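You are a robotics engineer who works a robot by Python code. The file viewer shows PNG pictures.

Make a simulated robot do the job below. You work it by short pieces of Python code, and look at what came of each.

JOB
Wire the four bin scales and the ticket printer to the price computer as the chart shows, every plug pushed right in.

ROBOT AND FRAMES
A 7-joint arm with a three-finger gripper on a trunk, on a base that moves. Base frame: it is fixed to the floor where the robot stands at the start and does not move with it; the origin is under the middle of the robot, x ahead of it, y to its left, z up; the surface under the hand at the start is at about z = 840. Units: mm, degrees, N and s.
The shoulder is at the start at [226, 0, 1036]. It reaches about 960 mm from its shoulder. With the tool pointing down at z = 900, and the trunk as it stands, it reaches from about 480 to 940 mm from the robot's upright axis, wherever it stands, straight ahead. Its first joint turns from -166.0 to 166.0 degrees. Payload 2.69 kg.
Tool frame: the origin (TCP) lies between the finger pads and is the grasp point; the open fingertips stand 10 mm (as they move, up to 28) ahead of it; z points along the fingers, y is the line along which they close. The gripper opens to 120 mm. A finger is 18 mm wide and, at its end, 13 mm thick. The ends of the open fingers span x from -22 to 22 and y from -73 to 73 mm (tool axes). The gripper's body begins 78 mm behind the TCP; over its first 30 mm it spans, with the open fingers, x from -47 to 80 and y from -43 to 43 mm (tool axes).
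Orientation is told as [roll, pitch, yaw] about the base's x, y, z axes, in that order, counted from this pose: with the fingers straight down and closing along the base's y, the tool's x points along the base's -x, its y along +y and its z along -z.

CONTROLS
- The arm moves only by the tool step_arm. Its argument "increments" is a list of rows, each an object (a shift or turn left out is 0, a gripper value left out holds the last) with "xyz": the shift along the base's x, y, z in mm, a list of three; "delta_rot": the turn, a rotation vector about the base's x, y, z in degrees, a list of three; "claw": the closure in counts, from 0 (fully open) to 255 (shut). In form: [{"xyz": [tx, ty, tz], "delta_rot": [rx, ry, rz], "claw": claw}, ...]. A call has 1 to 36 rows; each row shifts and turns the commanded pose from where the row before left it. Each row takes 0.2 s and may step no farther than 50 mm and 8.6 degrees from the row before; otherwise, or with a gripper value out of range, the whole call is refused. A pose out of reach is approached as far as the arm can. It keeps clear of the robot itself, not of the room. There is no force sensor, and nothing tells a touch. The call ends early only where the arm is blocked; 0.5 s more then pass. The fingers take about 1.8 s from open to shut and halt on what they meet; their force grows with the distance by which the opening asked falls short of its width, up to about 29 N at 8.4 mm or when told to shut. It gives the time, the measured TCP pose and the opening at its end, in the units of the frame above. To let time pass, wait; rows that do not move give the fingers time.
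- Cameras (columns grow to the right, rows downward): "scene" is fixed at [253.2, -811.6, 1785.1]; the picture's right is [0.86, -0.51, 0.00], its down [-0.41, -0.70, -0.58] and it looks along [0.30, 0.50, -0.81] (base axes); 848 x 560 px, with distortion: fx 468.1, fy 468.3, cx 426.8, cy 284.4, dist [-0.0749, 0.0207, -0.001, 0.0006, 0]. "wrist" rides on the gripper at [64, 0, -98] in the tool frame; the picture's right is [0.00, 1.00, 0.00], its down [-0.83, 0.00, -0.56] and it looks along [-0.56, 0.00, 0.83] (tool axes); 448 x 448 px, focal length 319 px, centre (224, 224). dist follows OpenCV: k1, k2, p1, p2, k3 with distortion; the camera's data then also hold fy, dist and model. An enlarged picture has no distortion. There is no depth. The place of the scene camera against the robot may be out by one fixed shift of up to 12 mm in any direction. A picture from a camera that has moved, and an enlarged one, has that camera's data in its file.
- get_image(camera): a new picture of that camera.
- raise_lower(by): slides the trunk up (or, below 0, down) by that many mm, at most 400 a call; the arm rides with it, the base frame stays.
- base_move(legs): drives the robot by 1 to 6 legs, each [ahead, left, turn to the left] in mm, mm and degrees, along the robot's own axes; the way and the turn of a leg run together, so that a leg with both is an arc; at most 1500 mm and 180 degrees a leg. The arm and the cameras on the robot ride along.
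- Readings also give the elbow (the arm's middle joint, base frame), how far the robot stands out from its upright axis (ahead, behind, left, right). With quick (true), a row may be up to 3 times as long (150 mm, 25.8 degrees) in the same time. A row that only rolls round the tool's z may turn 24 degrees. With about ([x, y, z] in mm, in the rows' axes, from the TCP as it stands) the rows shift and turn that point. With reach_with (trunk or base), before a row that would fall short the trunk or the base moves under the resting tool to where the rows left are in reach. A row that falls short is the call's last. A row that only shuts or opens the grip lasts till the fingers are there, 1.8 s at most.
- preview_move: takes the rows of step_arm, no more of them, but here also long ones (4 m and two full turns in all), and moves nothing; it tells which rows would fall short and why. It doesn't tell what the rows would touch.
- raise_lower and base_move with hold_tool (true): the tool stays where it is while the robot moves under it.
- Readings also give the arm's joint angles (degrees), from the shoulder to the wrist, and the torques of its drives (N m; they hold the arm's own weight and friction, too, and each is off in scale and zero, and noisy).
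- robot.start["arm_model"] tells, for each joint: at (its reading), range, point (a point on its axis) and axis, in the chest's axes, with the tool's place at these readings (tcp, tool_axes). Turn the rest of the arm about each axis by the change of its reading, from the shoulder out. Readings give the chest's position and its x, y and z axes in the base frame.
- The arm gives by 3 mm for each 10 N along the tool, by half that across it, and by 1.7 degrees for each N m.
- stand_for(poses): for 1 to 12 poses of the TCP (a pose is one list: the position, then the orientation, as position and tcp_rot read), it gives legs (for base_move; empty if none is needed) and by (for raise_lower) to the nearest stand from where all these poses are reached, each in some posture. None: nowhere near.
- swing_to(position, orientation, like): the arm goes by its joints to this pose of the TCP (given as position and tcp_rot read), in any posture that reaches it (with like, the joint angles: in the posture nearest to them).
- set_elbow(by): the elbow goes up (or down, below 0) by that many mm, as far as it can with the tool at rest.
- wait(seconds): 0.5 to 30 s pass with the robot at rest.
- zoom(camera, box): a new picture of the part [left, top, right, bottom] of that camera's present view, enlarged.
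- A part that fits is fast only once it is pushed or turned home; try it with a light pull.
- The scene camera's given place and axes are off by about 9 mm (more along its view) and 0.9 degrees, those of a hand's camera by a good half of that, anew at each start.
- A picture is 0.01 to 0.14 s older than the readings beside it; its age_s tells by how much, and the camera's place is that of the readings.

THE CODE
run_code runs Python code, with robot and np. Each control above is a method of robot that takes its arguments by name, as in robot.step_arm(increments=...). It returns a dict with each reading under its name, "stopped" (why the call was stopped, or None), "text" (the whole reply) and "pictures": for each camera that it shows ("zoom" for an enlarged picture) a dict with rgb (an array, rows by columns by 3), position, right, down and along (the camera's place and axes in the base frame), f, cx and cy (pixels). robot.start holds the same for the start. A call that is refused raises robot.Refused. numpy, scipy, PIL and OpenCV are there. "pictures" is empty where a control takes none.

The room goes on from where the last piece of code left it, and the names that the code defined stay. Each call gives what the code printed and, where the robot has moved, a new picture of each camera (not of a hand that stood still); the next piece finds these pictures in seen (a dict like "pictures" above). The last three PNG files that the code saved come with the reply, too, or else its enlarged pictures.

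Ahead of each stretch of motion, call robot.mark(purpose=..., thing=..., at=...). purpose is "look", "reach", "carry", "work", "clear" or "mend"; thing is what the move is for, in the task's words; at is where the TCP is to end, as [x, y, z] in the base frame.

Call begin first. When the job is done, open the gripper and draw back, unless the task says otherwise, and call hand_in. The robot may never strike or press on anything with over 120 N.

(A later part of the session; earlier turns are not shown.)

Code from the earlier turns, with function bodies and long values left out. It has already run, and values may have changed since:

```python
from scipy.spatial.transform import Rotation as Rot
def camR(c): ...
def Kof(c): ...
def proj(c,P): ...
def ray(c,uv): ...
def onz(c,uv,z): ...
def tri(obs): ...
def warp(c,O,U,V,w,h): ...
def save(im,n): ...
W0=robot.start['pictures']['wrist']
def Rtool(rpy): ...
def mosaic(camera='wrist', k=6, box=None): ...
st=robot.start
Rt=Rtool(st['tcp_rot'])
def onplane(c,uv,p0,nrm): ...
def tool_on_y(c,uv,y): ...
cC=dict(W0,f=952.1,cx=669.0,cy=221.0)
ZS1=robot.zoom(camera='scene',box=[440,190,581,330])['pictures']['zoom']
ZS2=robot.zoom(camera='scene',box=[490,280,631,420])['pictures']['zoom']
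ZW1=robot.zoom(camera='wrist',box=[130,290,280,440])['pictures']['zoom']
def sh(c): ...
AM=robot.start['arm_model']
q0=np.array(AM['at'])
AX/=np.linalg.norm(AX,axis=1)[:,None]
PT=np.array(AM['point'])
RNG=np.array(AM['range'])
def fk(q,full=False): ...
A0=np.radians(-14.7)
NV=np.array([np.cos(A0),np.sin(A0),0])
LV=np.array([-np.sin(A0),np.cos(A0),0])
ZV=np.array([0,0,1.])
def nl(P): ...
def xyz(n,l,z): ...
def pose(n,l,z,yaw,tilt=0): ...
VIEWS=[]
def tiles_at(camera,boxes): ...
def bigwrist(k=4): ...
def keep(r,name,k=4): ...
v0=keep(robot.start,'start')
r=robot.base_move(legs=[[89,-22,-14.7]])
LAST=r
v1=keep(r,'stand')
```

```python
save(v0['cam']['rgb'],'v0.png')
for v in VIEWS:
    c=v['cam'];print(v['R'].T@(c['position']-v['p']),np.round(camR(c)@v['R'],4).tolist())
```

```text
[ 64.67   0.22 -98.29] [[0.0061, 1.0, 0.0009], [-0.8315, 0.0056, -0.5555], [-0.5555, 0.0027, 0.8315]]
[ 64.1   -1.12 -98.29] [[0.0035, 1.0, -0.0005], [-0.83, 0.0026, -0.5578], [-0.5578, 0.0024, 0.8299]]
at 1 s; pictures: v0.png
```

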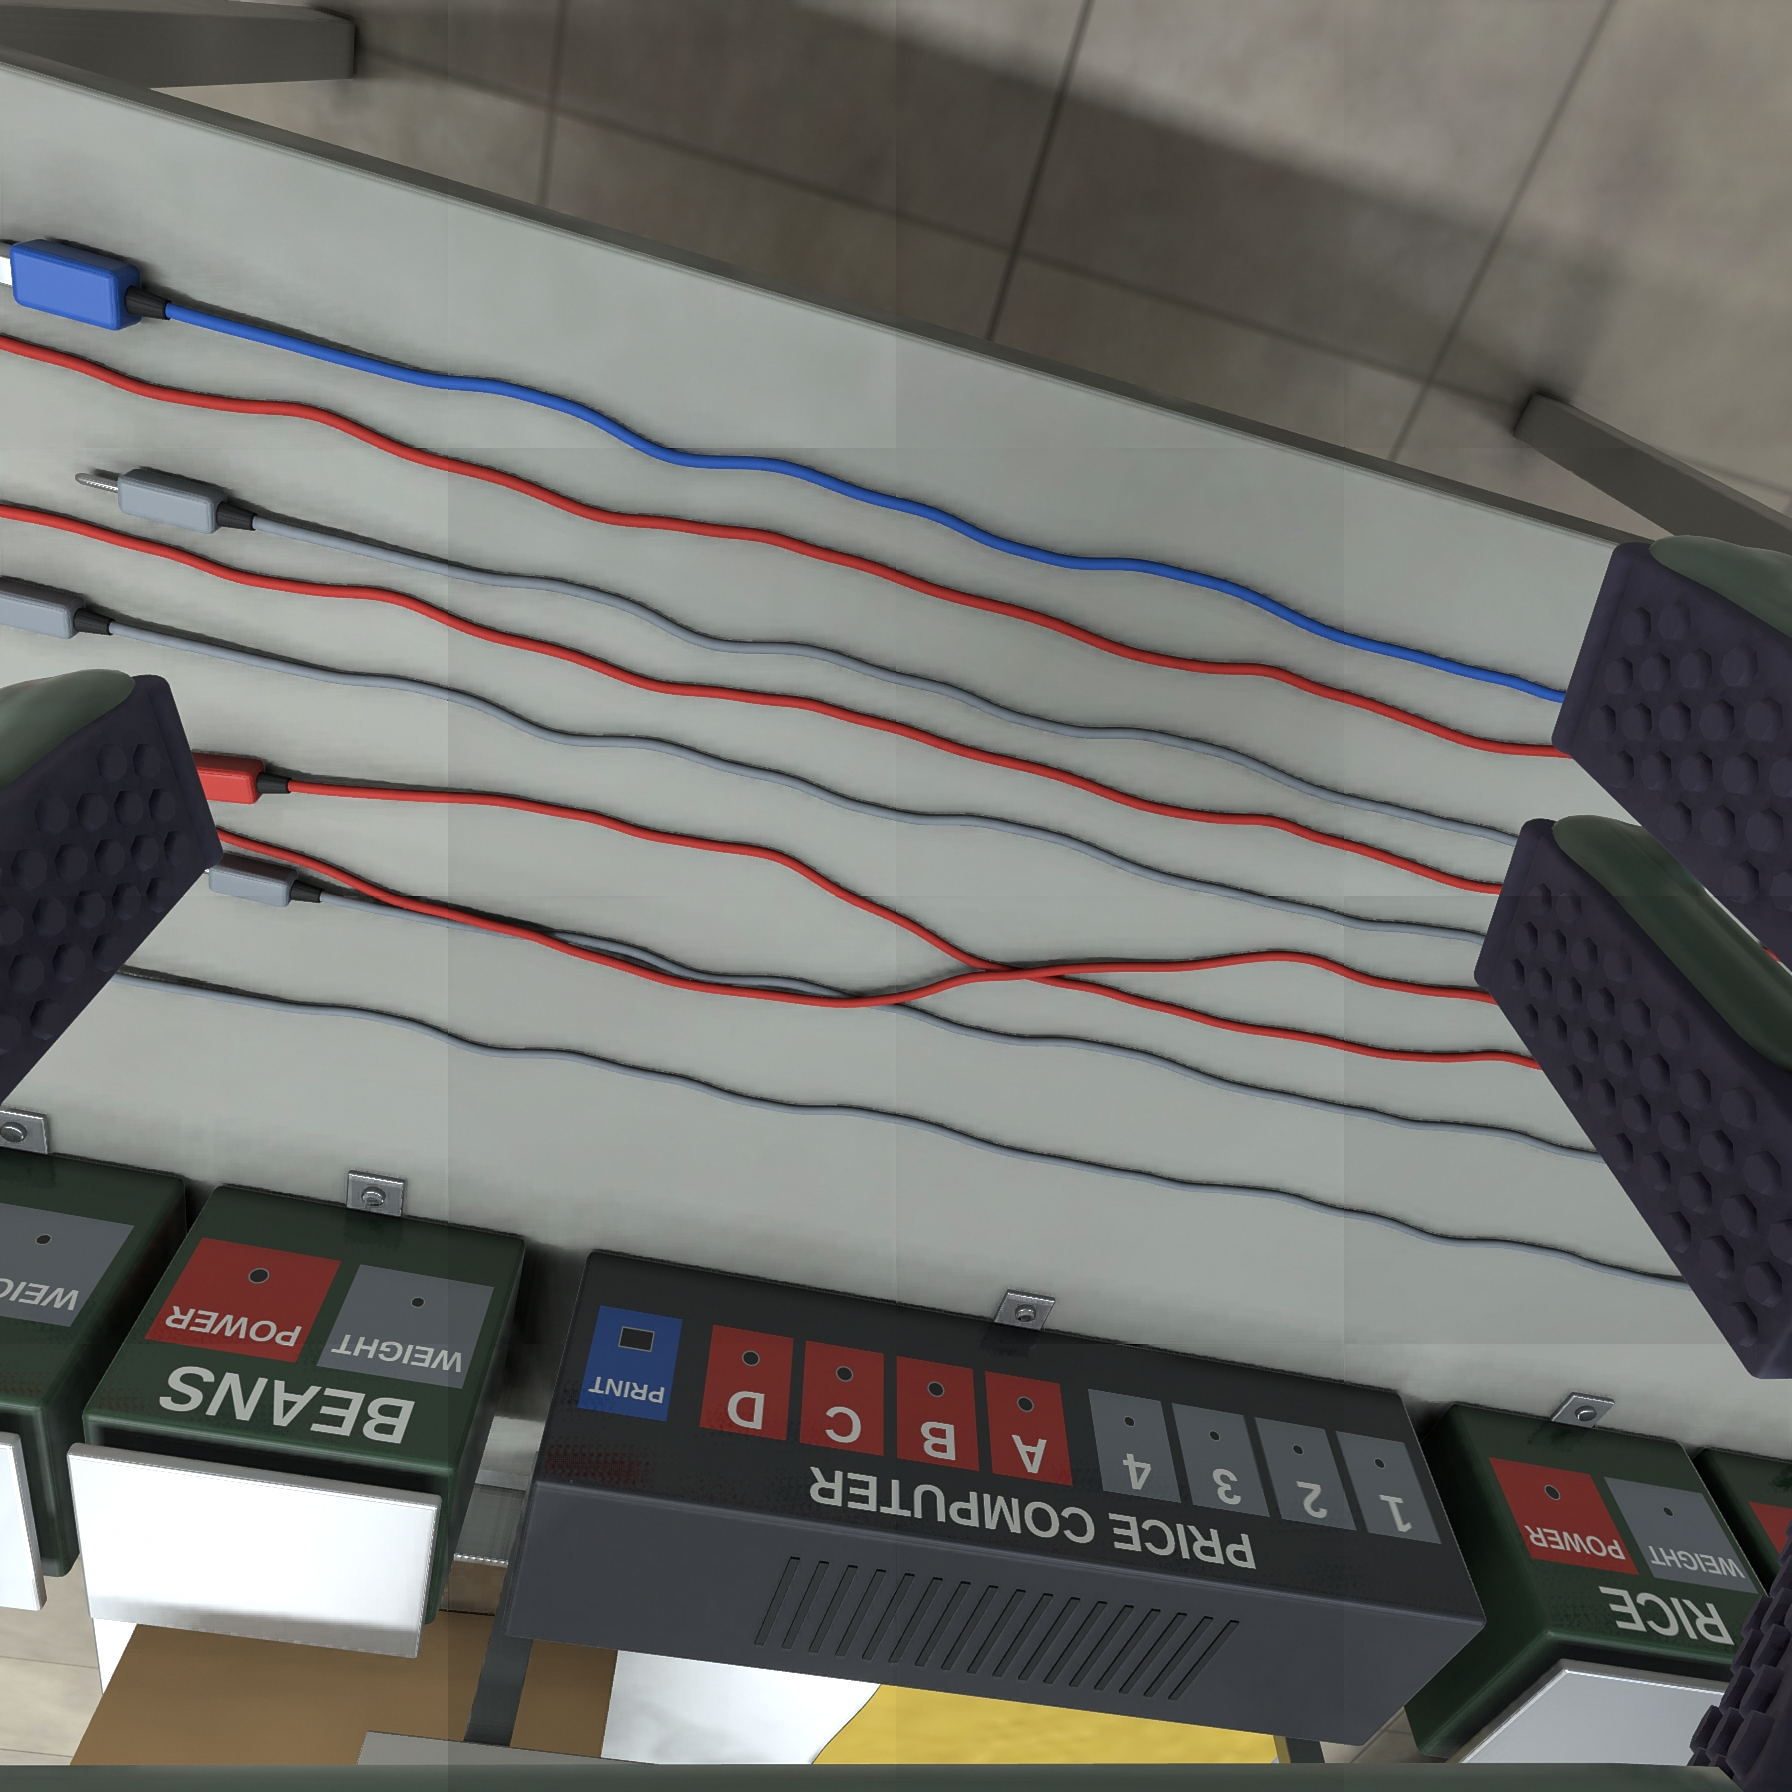

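```python
o0=dict(NW=(43,1239),BP=(259,1276),BW=(418,1302),PRINT=(637,1339),D=(751,1358),C=(845,1374),B=(936,1389),A=(1026,1404),s4=(1129,1421),s3=(1214,1435),s2=(1298,1450),s1=(1380,1463),RP=(1552,1492),RW=(1668,1511),
 jBr=(166,311),jG4r=(253,522),jG3r=(110,628),jR1r=(290,786),jG2r=(321,896),tG4r=(76,477),cBP0=(205,1238),cBP1=(340,1261),cBP2=(296,1362),cBP3=(145,1339),cBW1=(494,1287),cBW2=(463,1388),cA0=(986,1372),cA1=(1060,1384),cA2=(1073,1485),cA3=(993,1473))
o1=dict(DATA=(148,1306),NP=(433,1307),NW=(586,1308),BP=(784,1308),BW=(936,1309),PRINT=(1153,1310),D=(1270,1310),C=(1369,1310),B=(1467,1311),A=(1565,1311),s4=(1682,1311),
 jBr=(612,383),jG4r=(704,572),jG3r=(581,708),jR1r=(755,824),jG2r=(792,927),jG1r=(601,1047),tG1r=(471,1045),tG4r=(539,569),cBP0=(722,1282),cBP1=(851,1282),cBP2=(849,1383),cBP3=(707,1383),cBW1=(997,1283),cBW2=(1009,1384),cA0=(1511,1285),cA1=(1595,1286),cA2=(1649,1386),cA3=(1558,1386))
def shv(v): return dict(v['cam'],position=v['cam']['position']+v['R']@np.array([-10,2.4,7.7]))
for k in o0:
    if k in o1:
        P,rr=tri([(shv(v0),o0[k]),(shv(v1),o1[k])]);print(k,nl(P),np.round(rr[0],2))
for k in ('jG1r','tG1r'): print(k,nl(onz(shv(v1),o1[k],846)))
```

```text
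NW [ 842.55 -414.65  892.72] 0.8
BP [ 845.63 -333.23  890.32] 0.43
BW [ 847.11 -270.01  889.1 ] 0.61
PRINT [ 851.25 -178.44  886.  ] 0.49
D [ 853.27 -128.35  884.29] 0.38
C [854.43 -85.84 883.34] 0.23
B [855.86 -43.52 882.31] 0.38
A [858.27  -0.14 880.33] 0.26
s4 [856.93  49.14 881.14] 0.25
jBr [ 488.46 -369.86  852.13] 1.29
jG4r [ 544.52 -348.34  849.64] 1.39
jG3r [ 590.62 -392.24  851.25] 1.13
jR1r [ 636.23 -337.53  848.96] 0.94
jG2r [ 679.96 -326.21  849.66] 0.92
tG4r [ 544.22 -399.68  849.12] 1.21
cBP0 [ 847.37 -360.84  875.48] 0.58
cBP1 [ 844.82 -305.79  877.33] 0.54
cBP2 [ 845.52 -305.08  925.87] 0.49
cBP3 [ 846.19 -360.85  925.77] 0.4
cBW1 [ 853.26 -243.05  870.64] 0.5
cBW2 [ 849.67 -241.86  922.96] 0.58
cA0 [855.9  -19.25 868.69] 0.22
cA1 [853.81  15.79 870.32] 0.54
cA2 [859.05  18.48 916.28] 0.33
cA3 [861.41 -17.1  914.94] 0.21
jG1r [ 742.77 -405.08  846.  ]
tG1r [ 742.05 -456.87  846.  ]
at 1 s; pictures: none, as the robot has not moved
```

```python
from scipy.spatial.transform import Slerp
from scipy.interpolate import CubicSpline
def Rof(yaw,tilt=5.,roll=0.): return Rot.from_euler('xyz',[roll,-tilt,np.degrees(A0)+yaw],degrees=True).as_matrix()@np.diag([-1.,1,-1])
def ypr(R):
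    e=Rot.from_matrix(R@np.diag([-1.,1,-1])).as_euler('xyz',degrees=True);return np.array([e[2]-np.degrees(A0),-e[1],e[0]])
CMD=dict(p=np.array(LAST['position']),R=Rtool(LAST['tcp_rot']))
def bez(pts,rad,n=400):
    # polyline with rounded corners
    pts=[np.array(p,float) for p in pts];out=[pts[0]]
    for i in range(1,len(pts)-1):
        a,b,c=pts[i-1],pts[i],pts[i+1];la,lc=np.linalg.norm(b-a),np.linalg.norm(c-b)
        ra=min(rad,la*(0.9 if i==1 else 0.5));rc=min(rad,lc*(0.9 if i==len(pts)-2 else 0.5))
        s,e=b+(a-b)*ra/la,b+(c-b)*rc/lc
        for t in np.linspace(0,1,25): out.append((1-t)**2*s+2*t*(1-t)*b+t*t*e)
    out.append(pts[-1]);out=np.array(out);d=np.r_[0,np.cumsum(np.linalg.norm(np.diff(out,axis=0),axis=1))]
    if d[-1]<1e-6: return np.tile(out[0],(n,1)),0.
    s=np.linspace(0,d[-1],n);return np.c_[[np.interp(s,d,out[:,k]) for k in range(3)]].T,d[-1]
def plan(pts,R1=None,claw=None,v=42.,w=7.8,rad=60.,rot=(0.,1.),clawat=0.,start=None,ramp=2.5,nmin=2):
    p0,R0=start or (CMD['p'],CMD['R']);R1=R0 if R1 is None else R1
    P,L=bez([p0]+list(pts),rad);s=np.linspace(0,1,len(P))
    rv=Rot.from_matrix(R1@R0.T).as_rotvec();ang=np.degrees(np.linalg.norm(rv))
    f=np.clip((s-rot[0])/(rot[1]-rot[0]),0,1);f=0.7*f+0.3*f*f*(3-2*f)
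    cost=np.r_[0,np.cumsum(np.maximum(np.maximum(L*np.diff(s)/v,ang*np.diff(f)/w),1e-9))]
    T=cost[-1];N=max(nmin,int(np.ceil(T+min(ramp,T))))
    a=min(ramp,N/2);t=np.linspace(0,N,N*50+1);sp=np.minimum(1,np.minimum(t,N-t)/a);u=np.r_[0,np.cumsum((sp[1:]+sp[:-1])/2)];u=u[::50]/u[-1]*T
    ss=np.interp(u,cost,s);rows=[];pp,fp=p0,0.
    for x in ss[1:]:
        p=np.array([np.interp(x,s,P[:,k]) for k in range(3)]);fx=np.interp(x,s,f)
        row=dict(xyz=[float(q) for q in p-pp],delta_rot=[float(q) for q in np.degrees(rv)*(fx-fp)])
        if claw is not None and x>=clawat: row['claw']=int(claw)
        rows.append(row);pp,fp=p,fx
    return rows
def after(rows,start=None):
    p,R=start or (CMD['p'],CMD['R']);p=p.copy()
    for r in rows:
        p=p+np.array(r.get('xyz',[0,0,0]));R=Rot.from_rotvec(r.get('delta_rot',[0,0,0]),degrees=True).as_matrix()@R
    return p,R
LOG=[]
def run(rows,quiet=False):
    global LAST
    p,R=after(rows);r=robot.step_arm(increments=rows);LAST=r
    CMD['p'],CMD['R']=p,R
    LOG.append(dict(cp=p,cR=R,r={a:b for a,b in r.items() if a not in('pictures','text')}))
    if not quiet or r['stopped']:
        print('t',r['t'],'stop',r['stopped'],'| cmd',nl(p),ypr(R),'| read-cmd',nl(np.array(r['position'])-p),ypr(Rtool(r['tcp_rot']))-ypr(R),'| open',r['opening'])
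        print('   q',r['joint angles'],'tq',r['joint torques'],'chest z',r['chest position'][2])
    return r
rows=plan([xyz(740,-424,955)],Rof(-90),claw=200)
print(len(rows));print(robot.preview_move(increments=rows)['text'])
def longrows(poses):
    p,R=CMD['p'],CMD['R'];rows=[]
    for P,Q in poses:
        rows.append(dict(xyz=[float(x) for x in P-p],delta_rot=[float(x) for x in Rot.from_matrix(Q@R.T).as_rotvec(degrees=True)]));p,R=P,Q
    return rows
print(robot.preview_move(increments=longrows([(xyz(740,-424,872),Rof(-90)),(xyz(828,95,910),Rof(0)),(xyz(740,385,872),Rof(90)),(xyz(828,485,910),Rof(0)),(xyz(680,-560,872),Rof(-90))]))['text'])
```

```text
15
would fall short: row 13, 14, 15 (row 13: joint 7 at its end (1 is at the shoulder); short by 9.0 mm and 2.0 degrees; another posture of the arm reaches the last pose; with reach_with the robot looks for a place from which the rows are in reach)
would fall short: row 1, 2, 4, 5 (row 1: joint 7 at its end (1 is at the shoulder); short by 36.0 mm and 8.0 degrees; another posture of the arm reaches the last pose; with reach_with the robot looks for a place from which the rows are in reach)
at 1 s; pictures: scene, wrist
```

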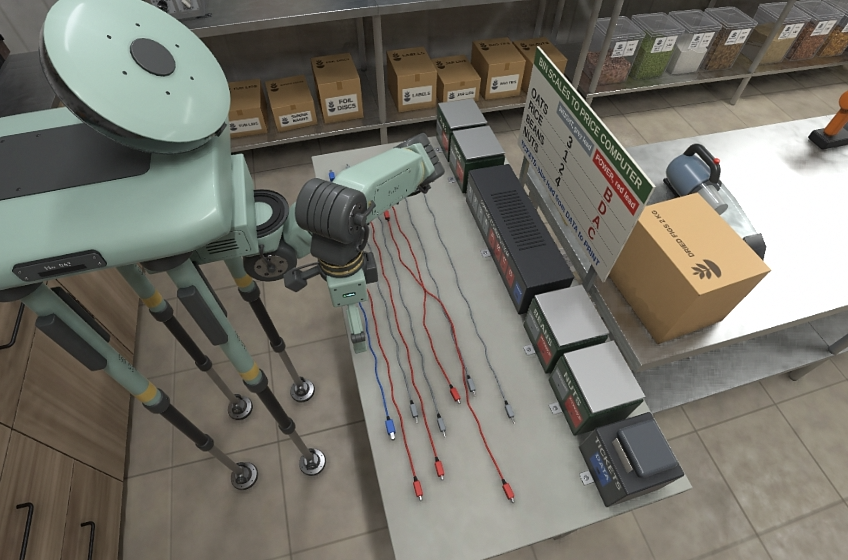

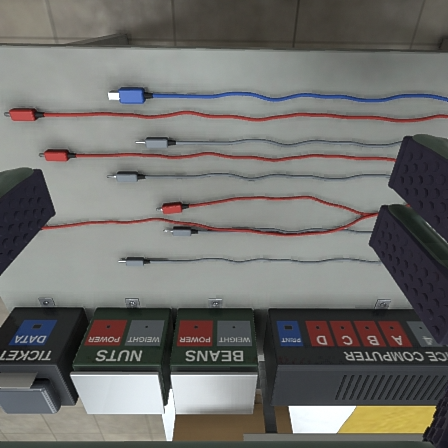

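```python
from scipy.optimize import least_squares
def chest(r=None):
    r=r or LAST;return np.array(r['chest position']),np.array(r['chest axes']).T
def ik(P,R,qs,elz=None,ch=None,bounds=True):
    cp,cR=ch or chest();Pc=cR.T@(P-cp);Rc=cR.T@R
    def f(q):
        p,T,pts,_=fk(q,True);e=[*(p-Pc),*(Rot.from_matrix(T@Rc.T).as_rotvec()*300)]
        e.append(0.2*((cR@pts[3]+cp)[2]-elz) if elz else 0);return np.r_[e,1e-3*(q-qs)]
    s=least_squares(f,np.clip(qs,RNG[:,0]+.1,RNG[:,1]-.1) if bounds else qs,bounds=(RNG[:,0],RNG[:,1]) if bounds else (-np.inf,np.inf))
    return s.x,np.linalg.norm(s.fun[:6]),cR@fk(s.x,True)[2][3]+cp
print(nl(chest()[0]+chest()[1]@np.array([100,0,0])))
qf=np.array([-1.8,114,47.8,110,-131,-100,-128.])
tests=dict(hov=(740,-424,955,-90),G1r=(740,-424,872,-90),s3=(828,95,910,0),G1l=(740,385,872,90),OW=(828,485,910,0),R2r=(680,-560,872,-90),D=(828,-128,910,0),R2l=(620,220,872,90),R1l=(640,445,872,90),R1r=(636,-355,872,-90))
for elz in (1110,1170):
  q=qf.copy()
  for k,(n,l,z,y) in tests.items():
    az=np.degrees(np.arctan2(l,n-315));qs=np.array([-(az+35),110,60,70,-120,-85,-(y-az+35)])
    q,e,el=ik(xyz(n,l,z),Rof(y),qs,elz);print(elz,k,np.round(q),round(e,1),nl(el).round())
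```

```text
[ 317.77  -11.14 1036.08]
1110 hov [   2.  101.   80.   80. -100.  -97.    6.] 0.0 [ 669.  -58. 1110.]
1110 G1r [   0.  102.   93.   84. -103.  -83.    6.] 0.0 [ 670.  -49. 1110.]
1110 s3 [-64. 101.  83. 101. -99. -90. -38.] 0.0 [ 505.  290. 1110.]
1110 G1l [-86. 102.  92.  87. -97. -88. -91.] 0.0 [ 379.  338. 1110.]
1110 OW [ -64.  103.  101.   37. -109.  -89.   28.] 0.0 [ 505.  289. 1110.]
1110 R2r [  23.  103.   98.   65. -105.  -83.    3.] 0.0 [ 628. -182. 1110.]
1110 D [-38. 101.  83. 100. -98. -92. -63.] 0.0 [ 617.  178. 1110.]
1110 R2l [-101.  101.   83.  129.  -99.  -91. -119.] 0.0 [ 288.  342. 1110.]
1110 R1l [-101.  102.   91.   93.  -97.  -88.  -82.] 0.0 [ 288.  342. 1110.]
1110 R1r [ -12.  102.   87.  112. -101.  -83.  -11.] 0.0 [ 670.   26. 1110.]
1170 hov [   1.  112.   93.   80. -113.  -86.    9.] 0.0 [ 651.  -53. 1170.]
1170 G1r [   2.  113.  106.   84. -116.  -72.   10.] 0.0 [ 650.  -59. 1170.]
1170 s3 [ -64.  112.   92.  101. -108.  -80.  -35.] 0.0 [ 495.  275. 1170.]
1170 G1l [ -84.  113.  105.   87. -109.  -77.  -89.] 0.0 [ 387.  318. 1170.]
1170 OW [ -56.  115.  147.   38. -153.  -78.   37.] 0.9 [ 525.  258. 1161.]
1170 R2r [  27.  115.  119.   65. -126.  -72.    8.] 0.0 [ 601. -192. 1170.]
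1170 D [ -38.  112.   92.  100. -107.  -81.  -61.] 0.0 [ 602.  168. 1170.]
1170 R2l [-101.  112.   88.  129. -104.  -80. -117.] 0.0 [ 286.  323. 1170.]
1170 R1l [ -99.  113.  102.   93. -108.  -77.  -80.] 0.0 [ 298.  324. 1170.]
1170 R1r [ -11.  112.   94.  112. -109.  -73.   -8.] 0.0 [ 652.   21. 1170.]
at 1 s; pictures: none, as the robot has not moved
```

```python
qa=np.array(LAST['joint angles']);qb,e,el=ik(xyz(740,-424,955),Rof(-90),np.array([1,112,93,80,-113,-86,9.]),1160)
cp,cR=chest()
for t in np.linspace(0,1,11):
    P,T,pts,_=fk(qa+(qb-qa)*t,True);print(round(t,1),nl(cR@P+cp).round(),'wrist',nl(cR@pts[5]+cp).round(),'elbow',nl(cR@pts[3]+cp).round())
print(qb)
```

```text
0.0 [ 463. -292. 1145.] wrist [ 463. -291. 1380.] elbow [ 637.  -27. 1205.]
0.1 [ 383. -331. 1160.] wrist [ 489. -313. 1369.] elbow [ 639.  -30. 1201.]
0.2 [ 330. -378. 1219.] wrist [ 517. -334. 1356.] elbow [ 641.  -34. 1197.]
0.3 [ 330. -440. 1298.] wrist [ 544. -352. 1340.] elbow [ 643.  -37. 1193.]
0.4 [ 391. -513. 1360.] wrist [ 573. -367. 1322.] elbow [ 645.  -39. 1188.]
0.5 [ 498. -580. 1375.] wrist [ 601. -381. 1303.] elbow [ 647.  -42. 1184.]
0.6 [ 620. -621. 1329.] wrist [ 629. -391. 1282.] elbow [ 648.  -45. 1179.]
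0.7 [ 722. -623. 1233.] wrist [ 658. -399. 1259.] elbow [ 650.  -47. 1174.]
0.8 [ 777. -583. 1115.] wrist [ 686. -403. 1236.] elbow [ 652.  -49. 1170.]
0.9 [ 779. -511. 1013.] wrist [ 713. -405. 1213.] elbow [ 653.  -51. 1165.]
1.0 [ 740. -424.  955.] wrist [ 740. -403. 1190.] elbow [ 655.  -53. 1160.]
[   1.18  110.21   90.67   80.12 -110.76  -87.81    8.36]
at 1 s; pictures: none, as the robot has not moved
```

```python
Pt=xyz(728,-420,1015)
qb,e,el=ik(Pt,Rof(-90),qb,1160);print(qb)
robot.mark(purpose='reach',thing='plug of the first grey lead',at=[float(x) for x in xyz(740,-424,872)])
try:
    r=robot.swing_to(position=[float(x) for x in Pt],orientation=[0,-5,-104.7],like=[float(x) for x in qb]);print(r['text']);LAST=r
    CMD.update(p=Pt,R=Rof(-90))
    v2=keep(r,'above');save(v2['cam']['rgb'],'v2.png')
except robot.Refused as ex: print('refused',ex)
```

```text
[   1.89  109.22   80.53   78.02 -107.86  -97.74    6.49]
t: 7.9
position: [597.0, -590.6, 1012.7]
tcp_rot: [0.2, -5.1, -104.8]
opening: 120.1
joint angles: [1.6, 109.7, 81.5, 78.4, -108.4, -96.8, 6.6]
joint torques: [-0.6, 20.04, -11.18, -2.64, 0.08, 0.2, -0.13]
elbow: [618.7, -220.1, 1166.1]
trunk travel left (down, up): [-613.0, 0.0]
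robot x, y, heading: [85.8, -37.2, -14.6]
stands out: [718.0, 306.0, 306.0, 448.0]
chest position: [208.5, -65.8, 1037.7]
chest axes: [[0.9673, -0.2535, -0.0002], [0.2535, 0.9673, -0.0001], [0.0002, 0.0, 1.0]]
at 8 s; pictures: scene, wrist, v2.png
```

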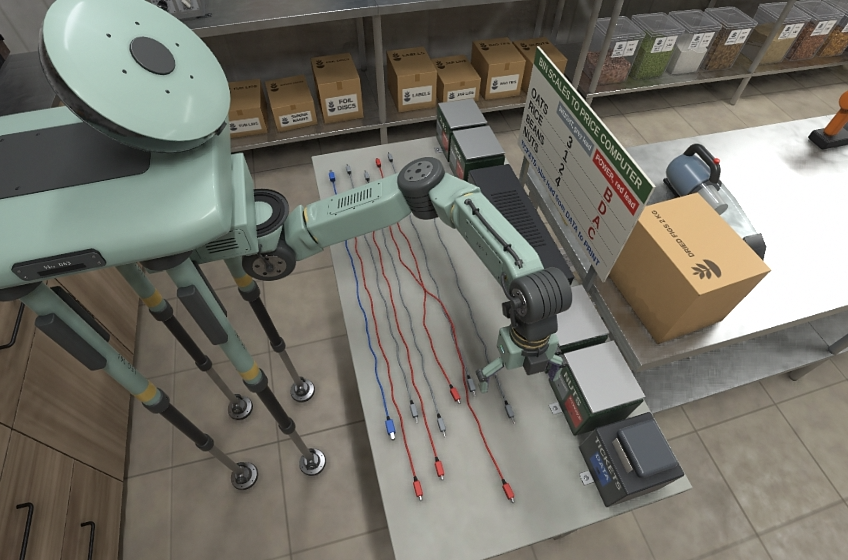

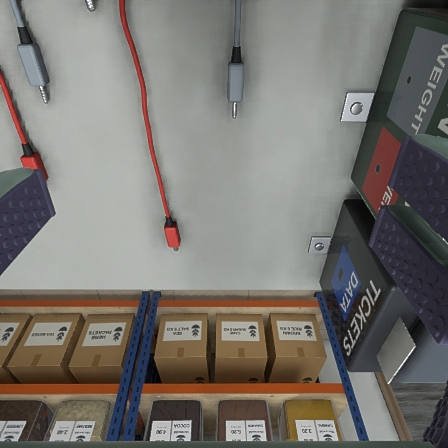

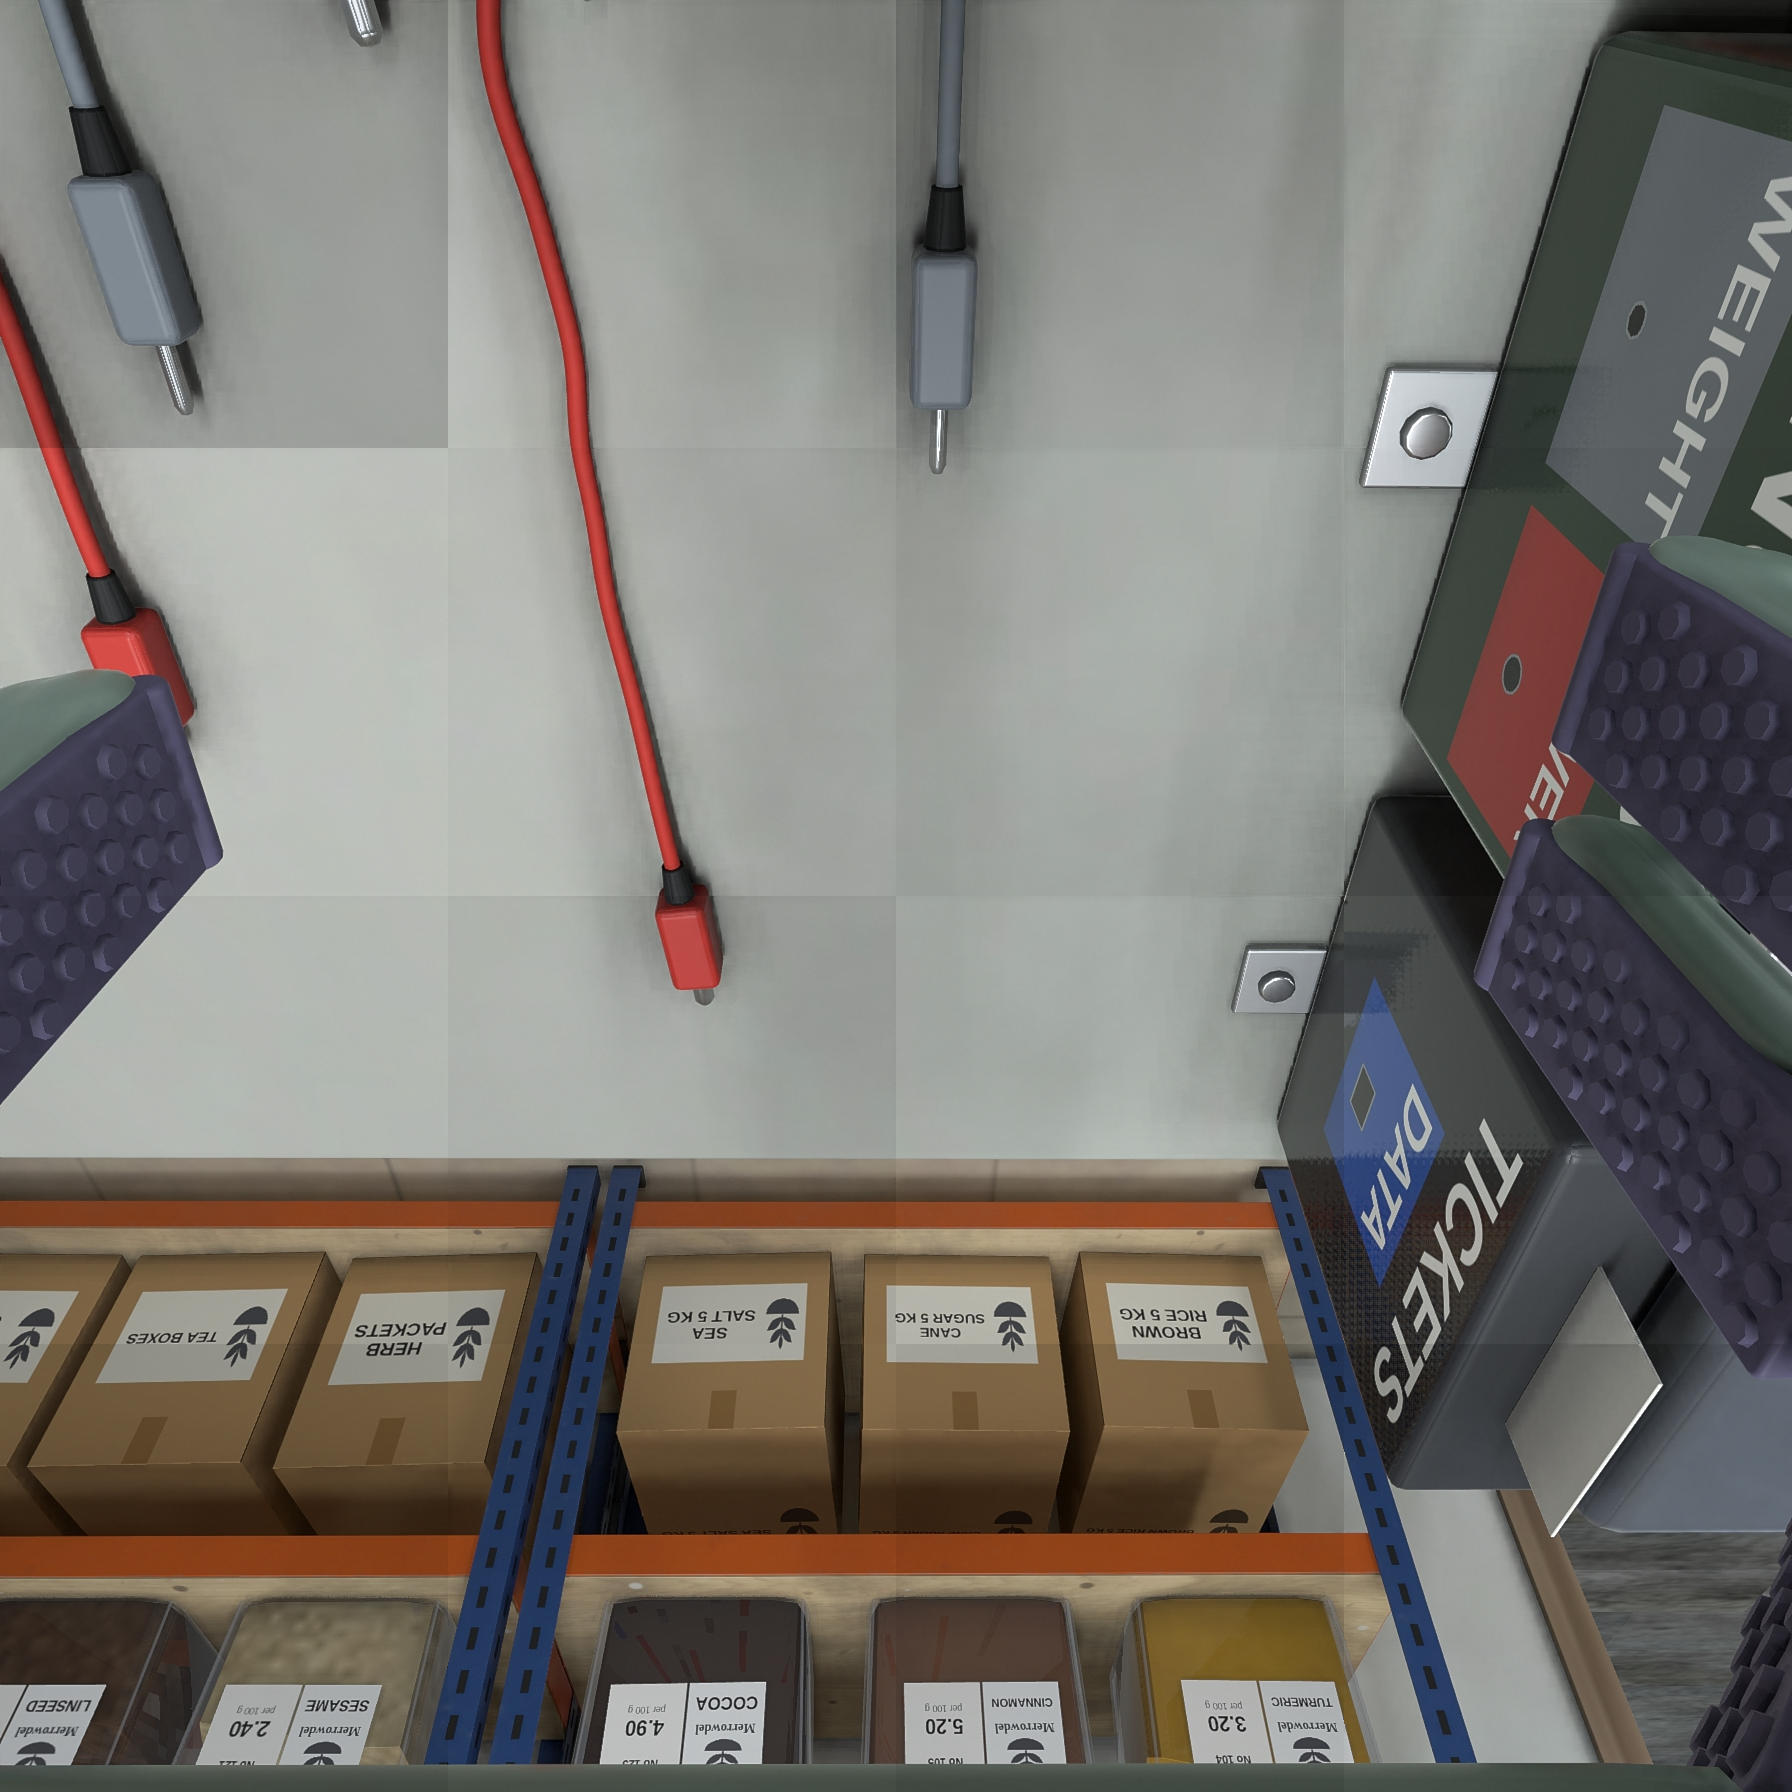

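```python
# world = table frame (n,l,z) ; poses kept in that frame
TB=np.array([NV,LV,ZV])
C0=np.array([64,0,-98.]);a_=np.radians(33.85)
RC0=np.array([[0,1,0],[-np.cos(a_),0,-np.sin(a_)],[-np.sin(a_),0,np.cos(a_)]]) # rows: right,down,along in tool axes
def toolpose(v):
    # mean of the TCP reading and the camera's given pose
    c=v['cam'];U,_,Vt=np.linalg.svd(camR(c));Rc=U@Vt;R2=Rc.T@RC0
    R=Rot.from_matrix([v['R'],R2]).mean().as_matrix();p=(v['p']+c['position']-R@C0)/2
    return TB@p,TB@R
o2=dict(NW=(1636,319),NP=(1512,674),DATA=(1363,1097),jG1r=(947,187),tG1r=(937,474),jG3r=(86,108),tG3r=(187,414),jR3r=(101,574),jR2r=(674,868),
  cNW1=(1665,105),cNW0=(1546,463),cNP1=(1532,505),cNP0=(1447,758),cDATA1=(1375,978),cDATA0=(1324,1130),cDATA3=(1380,1287),cDATA2=(1445,1130),bN1=(1390,370),bN0=(1363,486),bT1=(1247,948),bT0=(1234,1012))
o1.update(cNW1=(658,1281),cNW0=(527,1281),cNW3=(498,1383),cNW2=(643,1383),cNP1=(509,1281),cNP0=(377,1280),cNP3=(336,1382),cNP2=(479,1382),cDATA1=(230,1279),cDATA0=(97,1279),cDATA3=(34,1381),cDATA2=(178,1381),bN1=(556,1194),bN0=(501,1194),bT1=(207,1192),bT0=(154,1192),tG3r=(426,706),jR3r=(305,622),
  cBW0=(869,1282),cBW3=(868,1383),cPRINT0=(1106,1283),cPRINT1=(1188,1284),cPRINT2=(1214,1385),cPRINT3=(1124,1385),cD0=(1222,1284),cD1=(1304,1284),cD2=(1337,1385),cD3=(1248,1385))
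o0.update(cBW0=(359,1264),cBW3=(317,1365),cPRINT0=(600,1305),cPRINT1=(683,1319),cPRINT2=(667,1421),cPRINT3=(577,1407),cD0=(712,1325),cD1=(794,1338),cD2=(788,1440),cD3=(700,1426),cRP0=(1489,1457),cRP1=(1587,1474),cRP2=(1637,1574),cRP3=(1530,1557),cs10=(1336,1432),cs11=(1403,1443),cs12=(1441,1543),cs13=(1366,1531))
FING=[((-0+9,-60,10),(167,677)),((-9,-60,10),(224,860)),((22,60,10),(1616,543)),((4,60,10),(1551,745)),((-4,60,10),(1523,820)),((-22,60,10),(1473,980))]
SOCK=['DATA','NP','NW','BP','BW','PRINT','D','C','B','A','s4','s3','s2','s1','RP','RW']
L0=dict(DATA=-590,NP=-475,NW=-414,BP=-333,BW=-270,PRINT=-178,D=-128,C=-86,B=-43,A=0,s4=49,s3=91,s2=133,s1=175,RP=265,RW=328)
def pcam(Pw,tp,tR,mc,mR,f,cx,cy):
    X=((np.atleast_2d(Pw)-tp)@tR-mc)@mR.T;return np.c_[f*X[:,0]/X[:,2]+cx,f*X[:,1]/X[:,2]+cy]
class PS:
    def __init__(s): s.i={};s.x=[]
    def add(s,k,v): v=np.atleast_1d(v);s.i[k]=slice(len(s.x),len(s.x)+len(v));s.x+=list(v)
    def get(s,x): return {k:(x[i] if i.stop-i.start>1 else x[i][0]) for k,i in s.i.items()}
def hwkey(k): return 'hwS' if k in('NP','NW','BP','BW','RP','RW','OP','OW','DATA') else 'hwC'
def facept(g,k,dl,z):
    l=g['l'+k]+dl;return np.array([g['NF']+l*g['dA'],l,z])
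def wpt(g,k):
    if k in L0: return facept(g,k,0,g['zs'])
    if k[0]=='c':
        s,i=k[1:-1],int(k[-1]);return facept(g,s,g[hwkey(s)]*(1 if i in(1,2) else -1),g['zb'] if i<2 else g['zt'])
    if k[0]=='b': return np.r_[g[k],g['zbr']]
    return np.r_[g[k[0]+k[1:]],g['zp']+{'G':0,'R':g['dR'],'B':g['dB']}[k[1]]]
def BA(views,obs):
    ps=PS();ps.add('mc',[-10,2.4,7.7]);ps.add('mr',[0,0,0.])
    for i in range(len(views)): ps.add('v%d'%i,np.zeros(6))
    for k,v in dict(NF=850,dA=0,zs=885,zb=873,zt=922,hwS=27.5,hwC=17.5,zbr=843,zp=848,dR=1,dB=1).items(): ps.add(k,v)
    for k in L0: ps.add('l'+k,L0[k])
    for v,o in zip(views,obs):
        for k in o:
            if k[0] in 'jtb' and k not in ps.i: ps.add(k,nl(onz(shv(v),o[k],847))[:2])
    TP=[toolpose(v) for v in views]
    def res(x,show=False):
        g=ps.get(x);mc=C0+g['mc'];mR=Rot.from_rotvec(g['mr'],degrees=True).as_matrix()@RC0;e=[g['mc']/8,g['mr']/0.6,[(g['dR']-1)/2,(g['dB']-1)/2]]
        for i,(v,o) in enumerate(zip(views,obs)):
            d=g['v%d'%i];tp=TP[i][0]+d[:3];tR=Rot.from_rotvec(d[3:],degrees=True).as_matrix()@TP[i][1];c=v['cam']
            e+=[d[:3]/(np.array([3,3,.5]) if i==0 else .5),d[3:]/(np.array([.1,.1,.5]) if i==0 else .1)]
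            r=pcam(np.array([wpt(g,k) for k in o]),tp,tR,mc,mR,c['f'],c['cx'],c['cy'])-np.array(list(o.values()))-0.5
            e.append(r.ravel()/1.0)
            if show: print(i,d,'rms',r.std(),{k:r[j].round(1).tolist() for j,k in enumerate(o) if abs(r[j]).max()>2})
        r=pcam(np.array([a for a,b in FING],float),np.zeros(3),np.eye(3),mc,mR,1275.1,896,896)-np.array([b for a,b in FING])
        if show: print('fing',r.ravel())
        e.append(r.ravel()/WF);return np.concatenate(e)
    s=least_squares(res,np.array(ps.x,float));res(s.x,True);g=ps.get(s.x);sd=ps.get(np.sqrt(np.diag(np.linalg.pinv(s.jac.T@s.jac))))
    return g,sd
for WF in (1000,6):
    g,sd=BA(VIEWS[:3],[o0,o1,o2])
    for k in ['mc','mr','NF','dA','zs','zb','zt','hwS','hwC','zbr','zp','dR','dB','jG1r','tG1r']: print(k,np.round(g[k],3),np.round(sd[k],3))
print({k:round(g['l'+k],1) for k in L0})
```

```text
0 [ 2.36  3.93 -0.1   0.03 -0.1   0.06] rms 0.6756335639455132 {'cBP0': [-2.2, -0.1]}
1 [-0.09 -0.09 -0.03  0.02 -0.08  0.  ] rms 0.7407417321792741 {'cBW1': [2.1, 0.2], 'cA3': [2.5, -0.7], 'cNW2': [-3.0, -0.6], 'bN1': [-2.2, 0.0]}
2 [ 0.02 -0.02  0.14  0.19  0.01  0.  ] rms 0.6346973962436111 {'cDATA2': [-0.2, 2.2]}
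fing [-14.75  -6.08 -13.55 -17.92 -98.05 -10.08 -86.43 -20.77 -79.38 -20.67 -71.42 -29.95]
mc [-7.9   5.81  0.61] [2.48 2.01 7.91]
mr [-0.24 -0.59  0.04] [0.12 0.3  0.42]
NF 859.536 4.79
dA 0.005 0.009
zs 883.904 8.159
zb 870.045 8.183
zt 920.679 8.103
hwS 28.584 0.229
hwC 18.519 0.163
zbr 839.268 8.233
zp 844.642 8.247
dR -0.085 0.462
dB 2.499 1.358
jG1r [ 745.14 -398.1 ] [1.96 2.29]
tG1r [ 744.77 -450.74] [1.85 2.15]
0 [ 0.95  2.08 -0.23  0.04 -0.06 -0.  ] rms 0.6838713117060954 {'cBP0': [-2.1, -0.1]}
1 [-0.24  0.03 -0.36  0.01 -0.04 -0.02] rms 0.7697648224347354 {'cBW1': [2.0, 0.2], 'cA1': [-2.2, -0.3], 'cA3': [2.6, -0.8], 'cNW2': [-3.2, -0.7], 'bN1': [-2.2, -0.1]}
2 [ 0.21 -0.09  0.59  0.12  0.    0.03] rms 0.6596510727398222 {'cDATA2': [0.0, 2.1]}
fing [-1.62  3.33  0.24  0.31 -1.01 -0.68 -1.64 -1.83  0.75  1.53 -0.38 -2.  ]
mc [-9.86  0.68  6.89] [0.31 0.37 0.41]
mr [-0.43 -0.8   0.3 ] [0.1  0.11 0.12]
NF 851.055 1.456
dA 0.0 0.003
zs 881.645 1.095
zb 867.99 1.13
zt 917.868 1.01
hwS 28.089 0.094
hwC 18.211 0.096
zbr 837.524 1.276
zp 843.551 0.988
dR -0.228 0.451
dB 2.532 1.345
jG1r [ 740.29 -399.17] [0.65 0.62]
tG1r [ 740.23 -450.84] [0.65 0.69]
{'DATA': np.float64(-593.5), 'NP': np.float64(-474.6), 'NW': np.float64(-410.5), 'BP': np.float64(-327.3), 'BW': np.float64(-263.4), 'PRINT': np.float64(-171.0), 'D': np.float64(-120.9), 'C': np.float64(-78.7), 'B': np.float64(-36.7), 'A': np.float64(5.5), 's4': np.float64(55.6), 's3': np.float64(97.4), 's2': np.float64(139.9), 's1': np.float64(181.5), 'RP': np.float64(273.2), 'RW': np.float64(338.4)}
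at 8 s; pictures: none, as the robot has not moved
```

```python
rows=plan([xyz(740.3,-412.4,912)],Rof(-90),claw=200,v=20)
r=run(rows)
v3=keep(r,'hover1');save(v3['cam']['rgb'],'v3.png')
```

```text
t 9.8 stop None | cmd [ 740.3 -412.4  912. ] [-90.   5.   0.] | read-cmd [ 0.59  0.83 -0.2 ] [-0.1 -0.1  0.1] | open 25.6
   q [-1.3, 102.2, 87.2, 84.9, -102.3, -88.9, 5.8] tq [-0.96, 19.91, -11.34, -2.04, 0.02, 0.3, -0.13] chest z 1036.3
at 10 s; pictures: scene, wrist, v3.png
```

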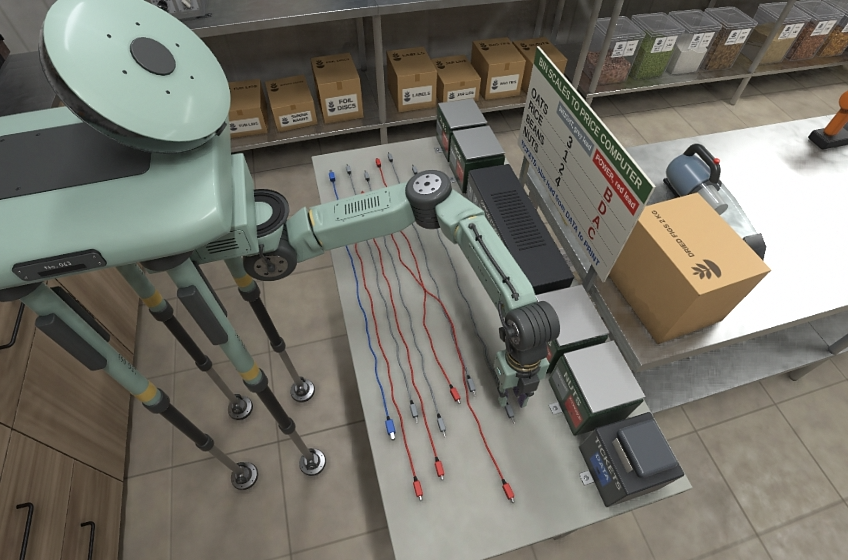

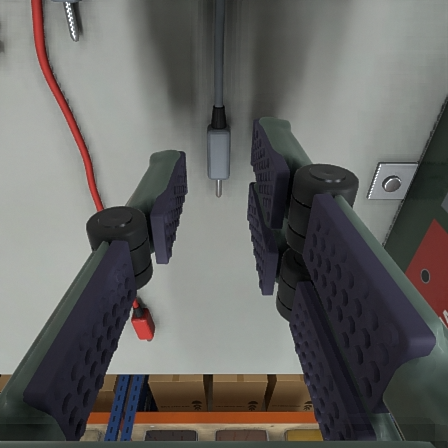

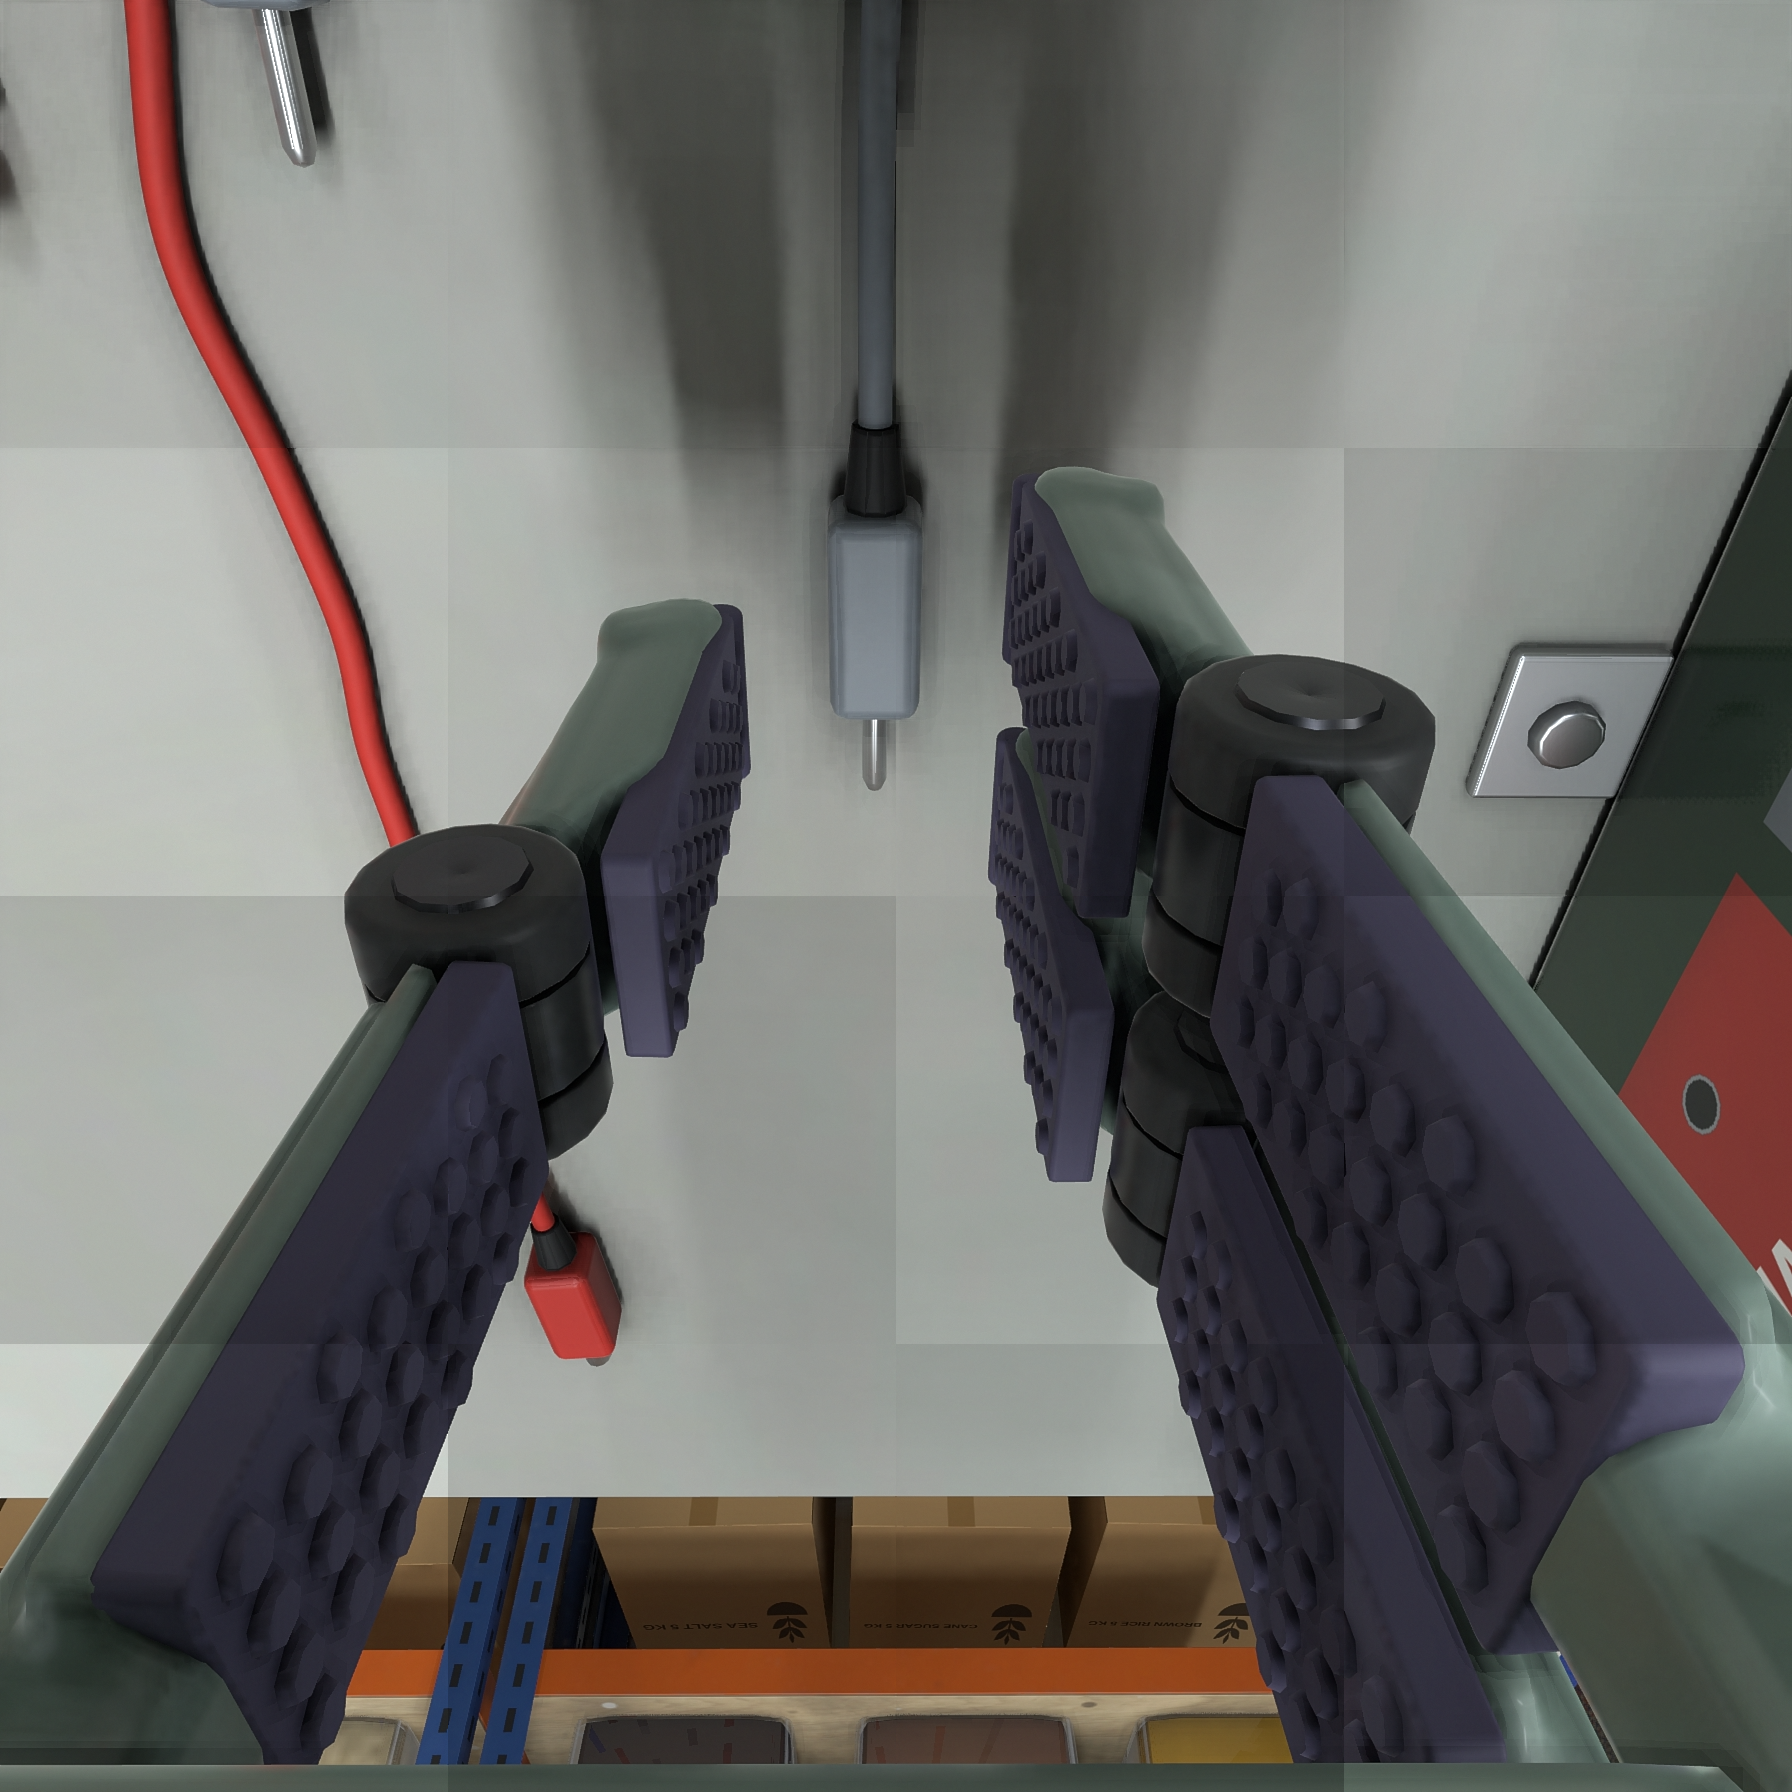

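```python
o3=dict(jG1r=(876,426),tG1r=(874,790),NP=(1701,1104),cNP1=(1737,873),cNW0=(1764,824),bN1=(1521,655),bN0=(1472,796),jR2r=(542,1226),tG2r=(304,165))
o1['tG2r']=(653,922)
g,sd=BA(VIEWS[:4],[o0,o1,o2,o3])
for k in ['mc','mr','NF','dA','zs','zb','zt','hwS','hwC','zbr','zp','dR','dB','jG1r','tG1r']: print(k,np.round(g[k],3),np.round(sd[k],3))
MC=C0+g['mc'];MR=Rot.from_rotvec(g['mr'],degrees=True).as_matrix()@RC0
def tray(c,uv): return np.array([(uv[0]+.5-c['cx'])/c['f'],(uv[1]+.5-c['cy'])/c['f'],1])@MR
c=v3['cam']
for x,uv in [(9,(742,604)),(-9,(750,775)),(22,(1014,476)),(4,(1003,658)),(-4,(997,729)),(-22,(989,880))]:
    d=tray(c,uv);print(x,MC+d*(x-MC[0])/d[0])
Z=robot.zoom(camera='wrist',box=[182,98,182+74.67,98+74.67])['pictures']['zoom']
Z2=robot.zoom(camera='wrist',box=[182,135,182+74.67,135+74.67])['pictures']['zoom']
ZS=robot.zoom(camera='scene',box=[440,340,440+141.3,340+93.3])['pictures']['zoom']
```

```text
0 [ 1.29  1.87 -0.18  0.04 -0.07 -0.05] rms 0.685664740182731 {'cBP0': [-2.1, -0.1]}
1 [-0.08 -0.04 -0.35  0.01 -0.07 -0.07] rms 0.7817329941180744 {'cBW1': [2.1, 0.1], 'cA1': [-2.1, -0.3], 'cA3': [2.6, -0.7], 'cNW2': [-3.2, -0.7], 'bN1': [-2.5, 0.8]}
2 [ 0.35 -0.22  1.05  0.1  -0.01 -0.04] rms 0.7036901702527129 {'cDATA2': [-0.0, 2.1]}
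3 [-0.3   0.2  -0.52  0.06  0.02  0.11] rms 0.49374021813078545 {}
fing [-1.03  3.07  0.81 -0.01 -0.36 -0.72 -1.13 -1.9   1.22  1.44 -0.   -2.16]
mc [-9.8   0.66  6.91] [0.29 0.36 0.41]
mr [-0.4  -0.79  0.31] [0.08 0.1  0.12]
NF 851.215 1.282
dA 0.001 0.002
zs 882.442 0.785
zb 868.8 0.81
zt 918.63 0.736
hwS 28.081 0.079
hwC 18.19 0.091
zbr 839.065 0.936
zp 844.194 0.731
dR -0.051 0.411
dB 2.488 1.343
jG1r [ 740.36 -399.5 ] [0.46 0.47]
tG1r [ 740.32 -451.17] [0.45 0.53]
9 [  9.   -12.8   28.95]
-9 [ -9.   -12.78  27.27]
22 [22.   12.92 27.47]
4 [ 4.   13.01 27.95]
-4 [-4.   12.89 28.33]
-22 [-22.    12.95  27.45]
at 10 s; pictures: 101_zoom.png, 102_zoom.png, 103_zoom.png
```

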